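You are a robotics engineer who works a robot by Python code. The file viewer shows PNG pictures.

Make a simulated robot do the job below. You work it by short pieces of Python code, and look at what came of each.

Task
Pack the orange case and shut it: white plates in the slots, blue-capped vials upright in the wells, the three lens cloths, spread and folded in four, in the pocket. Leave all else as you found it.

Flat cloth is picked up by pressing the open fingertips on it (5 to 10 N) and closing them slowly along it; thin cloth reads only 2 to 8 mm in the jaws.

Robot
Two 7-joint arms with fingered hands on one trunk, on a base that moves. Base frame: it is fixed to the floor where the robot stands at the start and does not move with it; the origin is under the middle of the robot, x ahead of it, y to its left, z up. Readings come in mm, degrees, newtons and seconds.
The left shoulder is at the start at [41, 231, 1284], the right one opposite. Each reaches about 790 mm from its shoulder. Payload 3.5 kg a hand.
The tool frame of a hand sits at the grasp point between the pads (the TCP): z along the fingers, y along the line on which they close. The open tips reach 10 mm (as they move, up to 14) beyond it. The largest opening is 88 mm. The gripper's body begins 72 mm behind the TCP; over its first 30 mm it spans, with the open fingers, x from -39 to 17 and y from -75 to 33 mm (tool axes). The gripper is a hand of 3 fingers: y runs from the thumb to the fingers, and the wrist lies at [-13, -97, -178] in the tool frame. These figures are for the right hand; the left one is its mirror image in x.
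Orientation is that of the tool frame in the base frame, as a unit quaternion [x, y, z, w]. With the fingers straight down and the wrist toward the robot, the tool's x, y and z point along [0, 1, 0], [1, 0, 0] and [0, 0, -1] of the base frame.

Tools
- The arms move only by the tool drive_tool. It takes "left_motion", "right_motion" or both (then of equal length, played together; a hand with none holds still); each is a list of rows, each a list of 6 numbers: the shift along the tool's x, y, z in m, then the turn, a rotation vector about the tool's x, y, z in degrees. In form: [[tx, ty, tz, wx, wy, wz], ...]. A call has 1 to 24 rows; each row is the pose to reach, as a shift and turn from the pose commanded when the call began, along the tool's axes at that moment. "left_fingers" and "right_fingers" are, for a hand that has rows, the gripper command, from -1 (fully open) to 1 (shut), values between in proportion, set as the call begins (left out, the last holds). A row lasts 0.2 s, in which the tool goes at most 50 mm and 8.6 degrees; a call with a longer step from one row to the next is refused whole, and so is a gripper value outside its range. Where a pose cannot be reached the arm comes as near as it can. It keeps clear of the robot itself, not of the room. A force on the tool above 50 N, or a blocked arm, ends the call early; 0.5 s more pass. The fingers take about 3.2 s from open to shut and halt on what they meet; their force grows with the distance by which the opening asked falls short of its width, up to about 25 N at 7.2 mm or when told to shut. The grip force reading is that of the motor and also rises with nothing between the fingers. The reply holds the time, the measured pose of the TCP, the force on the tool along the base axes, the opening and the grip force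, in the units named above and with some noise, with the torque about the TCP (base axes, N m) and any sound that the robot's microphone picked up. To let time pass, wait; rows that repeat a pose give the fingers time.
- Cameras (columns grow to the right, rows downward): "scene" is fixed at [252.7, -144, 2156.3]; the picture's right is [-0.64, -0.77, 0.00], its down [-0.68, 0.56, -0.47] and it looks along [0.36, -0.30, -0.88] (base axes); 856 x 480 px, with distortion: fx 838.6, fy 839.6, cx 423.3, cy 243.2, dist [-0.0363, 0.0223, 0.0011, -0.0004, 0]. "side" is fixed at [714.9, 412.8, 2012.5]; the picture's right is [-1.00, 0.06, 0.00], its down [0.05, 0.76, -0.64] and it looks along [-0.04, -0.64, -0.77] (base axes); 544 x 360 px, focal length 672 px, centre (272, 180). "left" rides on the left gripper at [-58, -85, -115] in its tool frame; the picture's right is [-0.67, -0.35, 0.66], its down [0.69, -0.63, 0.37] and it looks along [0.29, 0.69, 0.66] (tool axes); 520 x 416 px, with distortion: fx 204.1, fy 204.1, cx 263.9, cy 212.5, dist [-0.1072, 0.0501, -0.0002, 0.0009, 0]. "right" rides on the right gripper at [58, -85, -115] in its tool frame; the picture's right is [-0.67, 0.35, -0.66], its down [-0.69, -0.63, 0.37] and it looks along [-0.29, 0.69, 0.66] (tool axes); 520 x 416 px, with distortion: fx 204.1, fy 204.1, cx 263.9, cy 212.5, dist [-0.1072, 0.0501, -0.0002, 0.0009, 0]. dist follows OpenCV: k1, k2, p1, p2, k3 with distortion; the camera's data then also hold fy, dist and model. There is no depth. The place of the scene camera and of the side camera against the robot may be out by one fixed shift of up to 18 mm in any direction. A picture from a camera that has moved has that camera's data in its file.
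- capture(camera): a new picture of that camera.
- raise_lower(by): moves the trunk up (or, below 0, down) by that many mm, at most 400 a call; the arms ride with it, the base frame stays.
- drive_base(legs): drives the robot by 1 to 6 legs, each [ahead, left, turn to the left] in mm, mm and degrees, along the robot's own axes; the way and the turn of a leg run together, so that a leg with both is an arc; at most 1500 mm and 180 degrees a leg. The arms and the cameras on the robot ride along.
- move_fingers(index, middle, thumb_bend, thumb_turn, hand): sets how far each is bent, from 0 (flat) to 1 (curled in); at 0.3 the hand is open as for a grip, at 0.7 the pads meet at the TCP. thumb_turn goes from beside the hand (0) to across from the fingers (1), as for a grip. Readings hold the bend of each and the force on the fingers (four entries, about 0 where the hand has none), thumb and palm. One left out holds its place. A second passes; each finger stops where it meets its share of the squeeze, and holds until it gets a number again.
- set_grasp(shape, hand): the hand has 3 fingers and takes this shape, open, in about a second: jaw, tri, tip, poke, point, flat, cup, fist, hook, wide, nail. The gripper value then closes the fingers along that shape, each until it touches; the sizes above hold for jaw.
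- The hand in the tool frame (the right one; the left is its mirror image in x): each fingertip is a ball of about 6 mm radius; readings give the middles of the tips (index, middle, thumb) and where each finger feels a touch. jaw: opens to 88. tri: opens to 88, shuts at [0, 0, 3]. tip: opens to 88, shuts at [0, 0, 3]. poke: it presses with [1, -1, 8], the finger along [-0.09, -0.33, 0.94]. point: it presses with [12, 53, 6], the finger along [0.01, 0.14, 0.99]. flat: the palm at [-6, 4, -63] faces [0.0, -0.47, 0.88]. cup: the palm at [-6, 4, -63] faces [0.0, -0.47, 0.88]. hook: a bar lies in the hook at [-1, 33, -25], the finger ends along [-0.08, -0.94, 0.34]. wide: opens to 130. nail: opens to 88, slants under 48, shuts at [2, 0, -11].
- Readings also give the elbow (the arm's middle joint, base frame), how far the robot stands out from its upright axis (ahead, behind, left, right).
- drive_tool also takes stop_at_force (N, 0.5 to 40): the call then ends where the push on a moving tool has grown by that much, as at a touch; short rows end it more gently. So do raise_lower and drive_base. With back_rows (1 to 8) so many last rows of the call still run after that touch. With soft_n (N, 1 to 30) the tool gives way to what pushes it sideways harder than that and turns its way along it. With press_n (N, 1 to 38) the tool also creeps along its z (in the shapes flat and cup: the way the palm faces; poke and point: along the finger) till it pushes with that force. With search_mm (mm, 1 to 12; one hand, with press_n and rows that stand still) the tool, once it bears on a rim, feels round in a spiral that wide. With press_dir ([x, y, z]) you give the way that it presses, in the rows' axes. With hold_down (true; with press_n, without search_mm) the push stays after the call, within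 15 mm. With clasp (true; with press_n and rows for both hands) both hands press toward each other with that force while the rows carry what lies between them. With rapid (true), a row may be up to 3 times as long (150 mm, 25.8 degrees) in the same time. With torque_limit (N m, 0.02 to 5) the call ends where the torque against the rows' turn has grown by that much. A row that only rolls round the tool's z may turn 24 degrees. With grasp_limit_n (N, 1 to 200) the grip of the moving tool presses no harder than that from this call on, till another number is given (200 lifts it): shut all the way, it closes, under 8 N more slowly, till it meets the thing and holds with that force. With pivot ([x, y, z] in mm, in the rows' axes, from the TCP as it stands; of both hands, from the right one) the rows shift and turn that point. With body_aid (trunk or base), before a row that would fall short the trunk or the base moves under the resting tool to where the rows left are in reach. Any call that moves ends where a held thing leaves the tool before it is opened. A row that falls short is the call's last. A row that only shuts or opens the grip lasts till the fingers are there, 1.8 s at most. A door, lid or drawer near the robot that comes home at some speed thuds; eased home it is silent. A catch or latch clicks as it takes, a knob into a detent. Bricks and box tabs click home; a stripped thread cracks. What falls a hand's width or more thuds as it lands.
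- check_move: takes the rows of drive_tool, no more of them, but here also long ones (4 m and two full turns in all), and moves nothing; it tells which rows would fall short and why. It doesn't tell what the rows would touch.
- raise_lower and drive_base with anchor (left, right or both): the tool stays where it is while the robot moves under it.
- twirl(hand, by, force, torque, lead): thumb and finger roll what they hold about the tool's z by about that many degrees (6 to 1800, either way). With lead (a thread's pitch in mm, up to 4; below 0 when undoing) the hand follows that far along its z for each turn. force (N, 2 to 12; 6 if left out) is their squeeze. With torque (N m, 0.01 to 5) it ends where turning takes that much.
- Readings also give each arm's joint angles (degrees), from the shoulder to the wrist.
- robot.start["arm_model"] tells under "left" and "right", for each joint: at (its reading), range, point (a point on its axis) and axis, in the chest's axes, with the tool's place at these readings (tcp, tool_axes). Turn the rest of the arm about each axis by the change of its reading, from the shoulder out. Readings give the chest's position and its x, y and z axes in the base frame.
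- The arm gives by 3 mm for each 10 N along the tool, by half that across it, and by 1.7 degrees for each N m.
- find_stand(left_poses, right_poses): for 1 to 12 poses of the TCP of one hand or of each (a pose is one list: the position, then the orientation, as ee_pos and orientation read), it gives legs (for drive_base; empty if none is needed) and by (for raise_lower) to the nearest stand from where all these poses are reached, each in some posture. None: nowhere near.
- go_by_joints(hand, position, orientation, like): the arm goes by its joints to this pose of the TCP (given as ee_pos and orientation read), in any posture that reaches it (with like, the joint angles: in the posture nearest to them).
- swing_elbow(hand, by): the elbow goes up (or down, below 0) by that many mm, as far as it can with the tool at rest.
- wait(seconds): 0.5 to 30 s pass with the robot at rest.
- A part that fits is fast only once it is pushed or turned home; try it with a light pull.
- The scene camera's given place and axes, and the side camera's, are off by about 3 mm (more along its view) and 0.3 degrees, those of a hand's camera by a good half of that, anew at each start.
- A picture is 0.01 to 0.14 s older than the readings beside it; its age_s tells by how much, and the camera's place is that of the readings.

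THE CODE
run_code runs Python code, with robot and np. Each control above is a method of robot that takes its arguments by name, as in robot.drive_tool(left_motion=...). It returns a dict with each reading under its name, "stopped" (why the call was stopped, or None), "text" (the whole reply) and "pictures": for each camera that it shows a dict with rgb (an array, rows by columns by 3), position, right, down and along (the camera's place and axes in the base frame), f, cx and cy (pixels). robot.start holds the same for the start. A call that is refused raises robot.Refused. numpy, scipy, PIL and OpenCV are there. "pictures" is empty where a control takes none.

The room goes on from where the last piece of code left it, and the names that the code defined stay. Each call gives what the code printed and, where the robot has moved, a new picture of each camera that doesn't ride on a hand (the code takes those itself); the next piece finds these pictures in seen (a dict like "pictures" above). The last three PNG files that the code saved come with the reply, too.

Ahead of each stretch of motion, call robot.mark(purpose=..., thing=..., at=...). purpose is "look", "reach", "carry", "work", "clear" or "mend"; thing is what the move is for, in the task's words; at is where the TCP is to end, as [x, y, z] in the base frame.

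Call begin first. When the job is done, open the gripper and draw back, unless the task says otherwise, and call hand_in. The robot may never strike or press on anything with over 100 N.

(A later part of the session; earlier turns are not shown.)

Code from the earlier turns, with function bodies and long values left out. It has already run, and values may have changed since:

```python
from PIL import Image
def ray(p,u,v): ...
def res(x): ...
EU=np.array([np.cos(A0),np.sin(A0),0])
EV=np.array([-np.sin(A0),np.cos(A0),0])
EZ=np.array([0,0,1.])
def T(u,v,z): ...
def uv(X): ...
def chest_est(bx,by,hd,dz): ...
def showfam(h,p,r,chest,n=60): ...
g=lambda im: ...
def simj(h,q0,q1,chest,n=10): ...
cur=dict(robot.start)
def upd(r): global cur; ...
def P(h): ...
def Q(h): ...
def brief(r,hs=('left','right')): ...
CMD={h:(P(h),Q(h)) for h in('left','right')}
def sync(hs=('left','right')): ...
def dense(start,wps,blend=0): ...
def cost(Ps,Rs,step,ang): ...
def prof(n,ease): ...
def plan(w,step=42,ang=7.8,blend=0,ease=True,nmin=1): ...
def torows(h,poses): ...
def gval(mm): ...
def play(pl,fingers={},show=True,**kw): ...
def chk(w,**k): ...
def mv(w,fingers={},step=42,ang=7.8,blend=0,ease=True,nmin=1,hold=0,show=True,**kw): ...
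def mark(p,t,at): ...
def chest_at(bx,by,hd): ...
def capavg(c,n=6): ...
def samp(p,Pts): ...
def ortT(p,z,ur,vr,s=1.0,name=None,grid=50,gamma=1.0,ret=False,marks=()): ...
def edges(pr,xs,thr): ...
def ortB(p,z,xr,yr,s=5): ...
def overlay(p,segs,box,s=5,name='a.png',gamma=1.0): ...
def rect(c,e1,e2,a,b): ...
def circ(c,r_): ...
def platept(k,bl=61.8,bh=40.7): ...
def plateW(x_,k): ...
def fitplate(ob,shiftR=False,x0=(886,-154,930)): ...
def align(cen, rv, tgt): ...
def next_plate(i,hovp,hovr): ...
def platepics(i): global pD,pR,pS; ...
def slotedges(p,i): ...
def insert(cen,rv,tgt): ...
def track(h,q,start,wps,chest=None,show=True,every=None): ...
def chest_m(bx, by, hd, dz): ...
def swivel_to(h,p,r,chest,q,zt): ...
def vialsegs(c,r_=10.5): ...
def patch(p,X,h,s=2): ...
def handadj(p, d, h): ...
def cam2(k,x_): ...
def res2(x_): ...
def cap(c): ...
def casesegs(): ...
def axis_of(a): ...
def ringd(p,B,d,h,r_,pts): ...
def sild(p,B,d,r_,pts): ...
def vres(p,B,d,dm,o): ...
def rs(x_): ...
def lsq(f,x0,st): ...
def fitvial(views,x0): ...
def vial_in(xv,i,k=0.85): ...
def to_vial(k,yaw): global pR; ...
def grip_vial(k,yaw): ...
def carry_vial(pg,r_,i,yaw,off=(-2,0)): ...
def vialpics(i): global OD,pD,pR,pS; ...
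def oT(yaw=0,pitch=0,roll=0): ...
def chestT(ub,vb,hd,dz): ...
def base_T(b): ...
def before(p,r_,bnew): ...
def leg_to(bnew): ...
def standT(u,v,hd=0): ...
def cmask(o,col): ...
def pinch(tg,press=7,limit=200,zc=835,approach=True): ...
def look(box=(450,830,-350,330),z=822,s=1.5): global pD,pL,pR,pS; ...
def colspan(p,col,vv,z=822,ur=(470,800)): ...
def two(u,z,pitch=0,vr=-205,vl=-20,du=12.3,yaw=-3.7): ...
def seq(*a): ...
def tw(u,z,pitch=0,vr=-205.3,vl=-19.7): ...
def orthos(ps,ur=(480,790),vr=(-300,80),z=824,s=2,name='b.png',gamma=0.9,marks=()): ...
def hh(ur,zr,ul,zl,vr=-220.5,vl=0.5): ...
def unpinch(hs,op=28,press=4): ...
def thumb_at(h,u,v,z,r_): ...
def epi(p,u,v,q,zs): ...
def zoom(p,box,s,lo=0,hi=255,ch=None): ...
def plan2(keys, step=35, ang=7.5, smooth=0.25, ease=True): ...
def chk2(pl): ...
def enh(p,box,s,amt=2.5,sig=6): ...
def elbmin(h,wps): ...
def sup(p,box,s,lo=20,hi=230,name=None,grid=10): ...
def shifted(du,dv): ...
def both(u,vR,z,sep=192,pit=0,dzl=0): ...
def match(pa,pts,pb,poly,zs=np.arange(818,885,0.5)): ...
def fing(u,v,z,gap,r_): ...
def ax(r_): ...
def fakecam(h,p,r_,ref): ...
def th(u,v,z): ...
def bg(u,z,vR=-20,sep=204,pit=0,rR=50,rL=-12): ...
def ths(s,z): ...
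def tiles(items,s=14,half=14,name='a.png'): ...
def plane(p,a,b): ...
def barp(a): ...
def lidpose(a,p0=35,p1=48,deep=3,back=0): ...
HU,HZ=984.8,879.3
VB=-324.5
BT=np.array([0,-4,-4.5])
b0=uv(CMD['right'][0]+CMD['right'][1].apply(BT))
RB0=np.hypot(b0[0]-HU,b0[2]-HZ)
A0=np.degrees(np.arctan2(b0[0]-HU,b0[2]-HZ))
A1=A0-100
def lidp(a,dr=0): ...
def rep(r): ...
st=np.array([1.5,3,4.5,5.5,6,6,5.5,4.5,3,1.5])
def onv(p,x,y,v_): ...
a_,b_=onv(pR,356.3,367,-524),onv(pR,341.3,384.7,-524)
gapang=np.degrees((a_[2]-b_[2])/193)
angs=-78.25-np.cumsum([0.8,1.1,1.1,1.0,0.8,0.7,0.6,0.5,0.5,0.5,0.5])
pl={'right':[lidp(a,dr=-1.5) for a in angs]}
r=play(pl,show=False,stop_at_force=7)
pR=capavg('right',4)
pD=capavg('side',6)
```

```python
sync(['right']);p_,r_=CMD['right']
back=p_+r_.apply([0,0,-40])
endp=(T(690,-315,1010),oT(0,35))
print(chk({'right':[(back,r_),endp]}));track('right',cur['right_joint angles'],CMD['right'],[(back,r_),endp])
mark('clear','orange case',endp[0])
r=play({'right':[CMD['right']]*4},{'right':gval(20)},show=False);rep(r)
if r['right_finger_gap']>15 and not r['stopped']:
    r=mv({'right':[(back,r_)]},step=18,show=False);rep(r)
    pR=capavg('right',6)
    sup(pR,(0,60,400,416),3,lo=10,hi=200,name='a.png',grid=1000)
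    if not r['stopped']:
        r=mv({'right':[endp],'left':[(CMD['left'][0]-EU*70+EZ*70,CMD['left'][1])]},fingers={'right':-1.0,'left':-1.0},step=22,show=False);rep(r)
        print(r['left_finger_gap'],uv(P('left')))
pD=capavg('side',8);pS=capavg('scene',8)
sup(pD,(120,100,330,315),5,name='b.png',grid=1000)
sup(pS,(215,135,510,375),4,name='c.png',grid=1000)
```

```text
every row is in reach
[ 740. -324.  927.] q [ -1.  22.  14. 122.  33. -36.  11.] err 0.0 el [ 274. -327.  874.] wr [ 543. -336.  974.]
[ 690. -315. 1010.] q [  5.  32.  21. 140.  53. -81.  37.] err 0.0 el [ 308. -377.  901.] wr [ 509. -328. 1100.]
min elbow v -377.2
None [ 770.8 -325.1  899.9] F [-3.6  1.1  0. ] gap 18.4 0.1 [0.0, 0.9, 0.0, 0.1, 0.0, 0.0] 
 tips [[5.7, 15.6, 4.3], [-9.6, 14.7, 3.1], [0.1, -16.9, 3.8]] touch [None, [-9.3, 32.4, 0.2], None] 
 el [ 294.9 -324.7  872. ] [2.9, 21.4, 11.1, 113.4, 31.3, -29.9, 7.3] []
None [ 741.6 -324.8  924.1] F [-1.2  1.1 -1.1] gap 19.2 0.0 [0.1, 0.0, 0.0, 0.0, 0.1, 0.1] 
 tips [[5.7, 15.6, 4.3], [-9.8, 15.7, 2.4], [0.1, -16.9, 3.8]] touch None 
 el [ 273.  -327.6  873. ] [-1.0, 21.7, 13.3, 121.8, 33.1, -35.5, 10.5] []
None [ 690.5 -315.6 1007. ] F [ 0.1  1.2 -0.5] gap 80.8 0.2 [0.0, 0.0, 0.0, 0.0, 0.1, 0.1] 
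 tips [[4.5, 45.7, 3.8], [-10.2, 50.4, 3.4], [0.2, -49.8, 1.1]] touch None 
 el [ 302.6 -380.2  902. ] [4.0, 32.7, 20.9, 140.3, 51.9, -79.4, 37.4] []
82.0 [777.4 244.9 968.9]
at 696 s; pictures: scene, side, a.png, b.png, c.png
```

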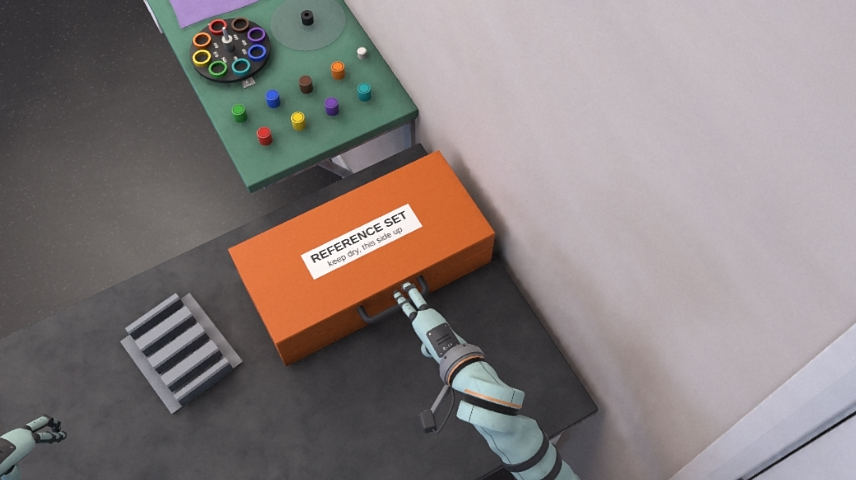

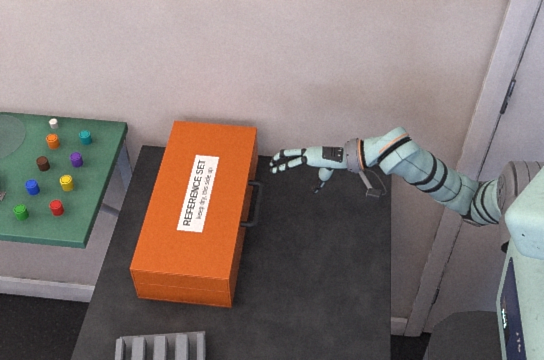

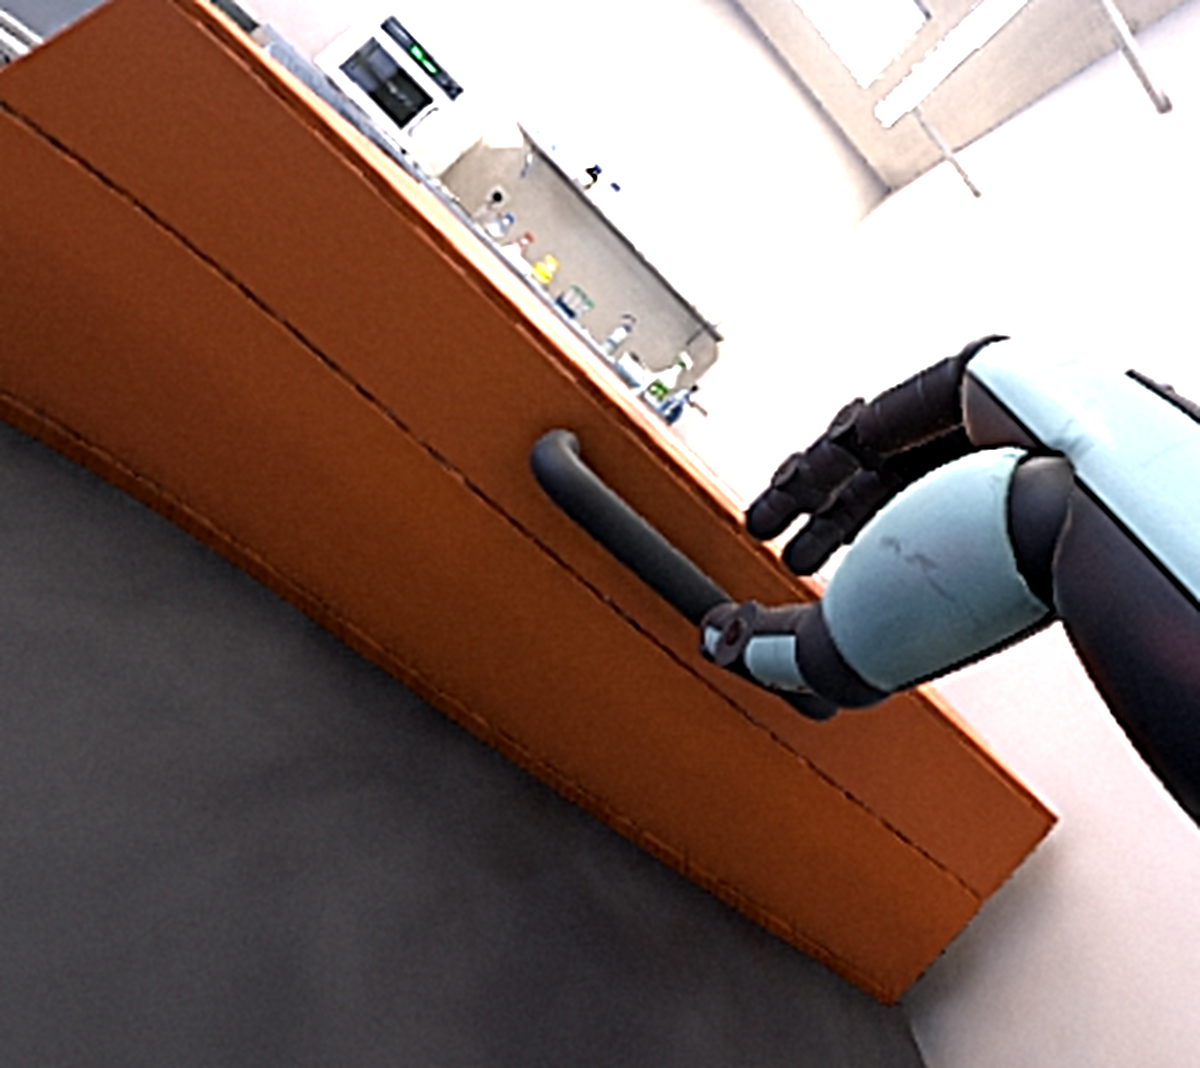

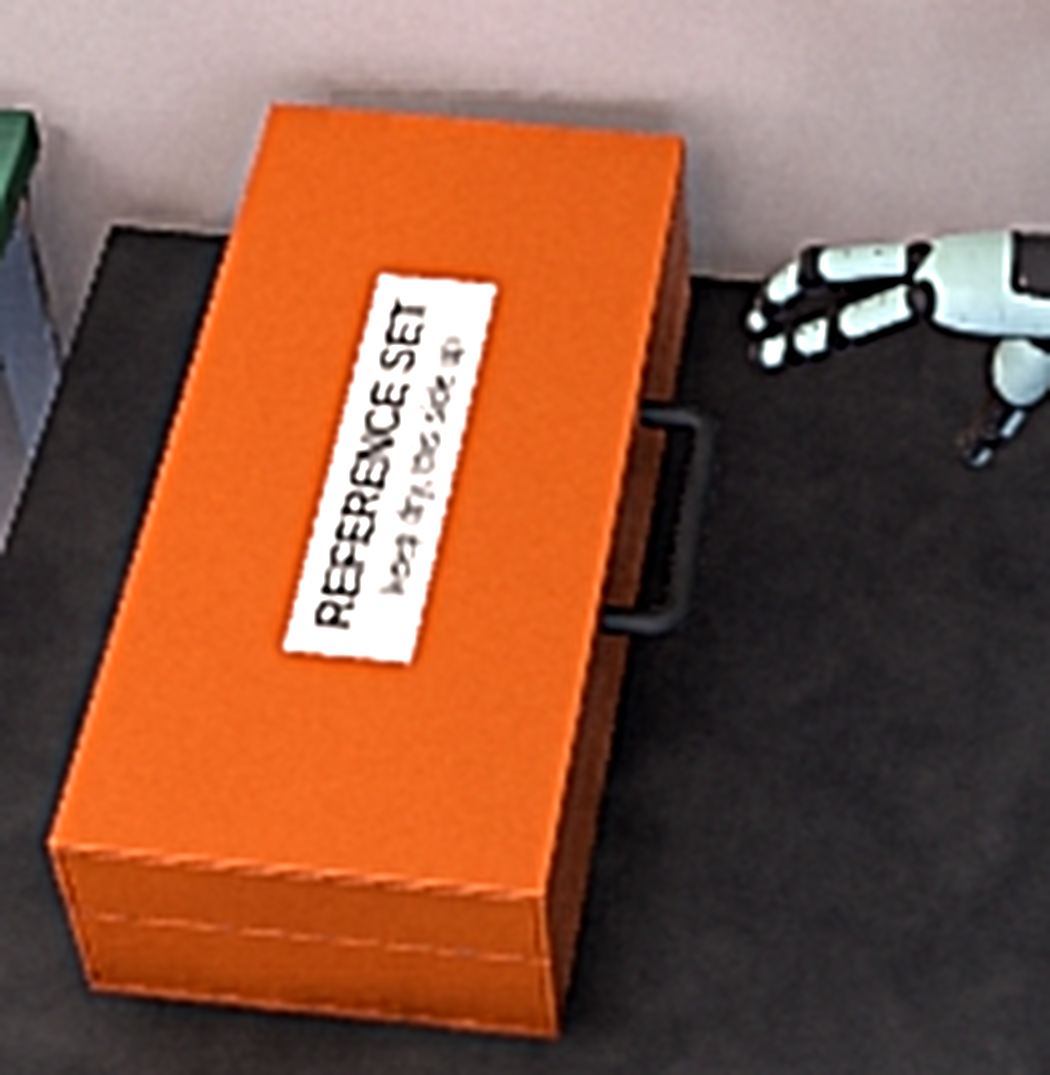

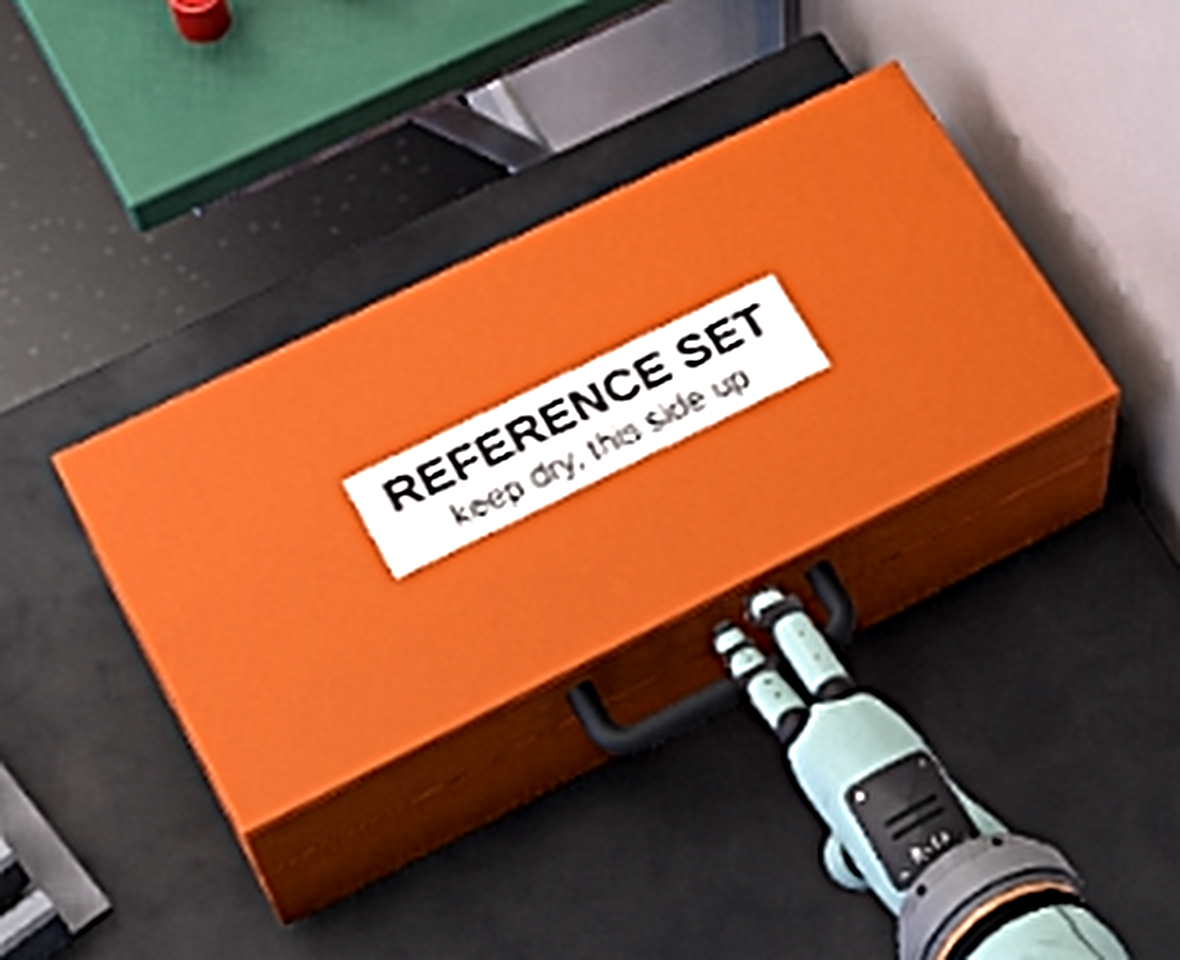

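```python
s0=robot.start['pictures']
im=Image.new('RGB',(856*2,480));im.paste(Image.fromarray(s0['scene']['rgb']),(0,0));im.paste(Image.fromarray(pS['rgb']),(856,0));im.save('a.png')
im=Image.new('RGB',(544*2,360));im.paste(Image.fromarray(s0['side']['rgb']),(0,0));im.paste(Image.fromarray(pD['rgb']),(544,0));im.save('b.png')
pL=capavg('left',3);pR=capavg('right',3)
im=Image.new('RGB',(1040,416));im.paste(Image.fromarray(pL['rgb']),(0,0));im.paste(Image.fromarray(pR['rgb']),(520,0));im.save('c.png')
```

```text
at 698 s; pictures: a.png, b.png, c.png
```

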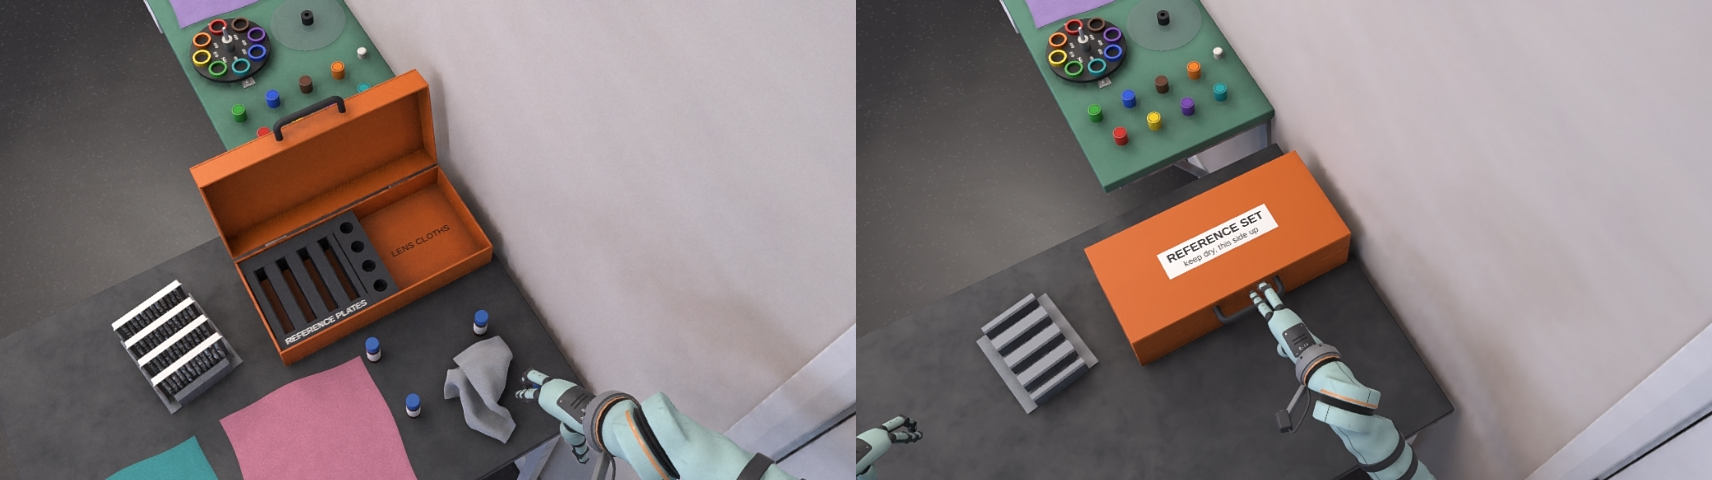

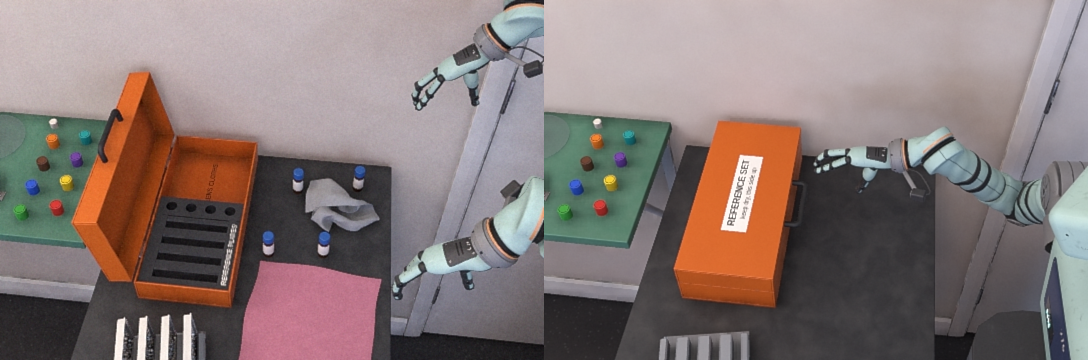

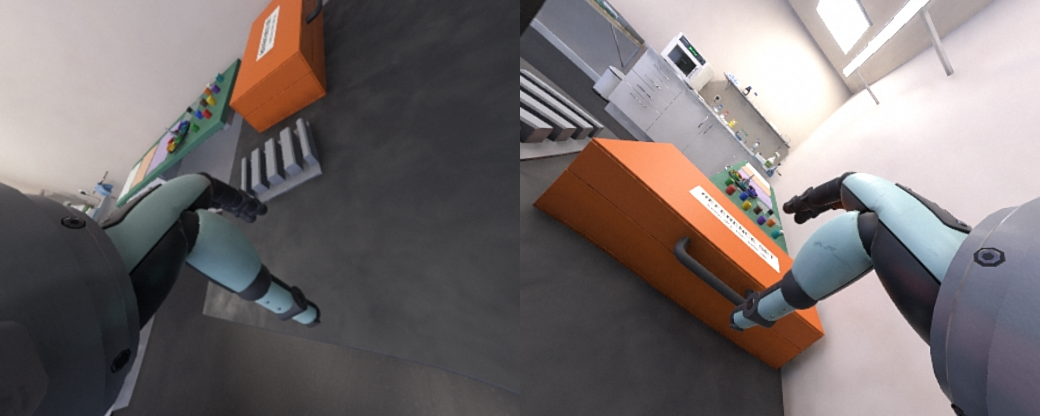

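Request:
hand_in()

```text
Handed in.
```

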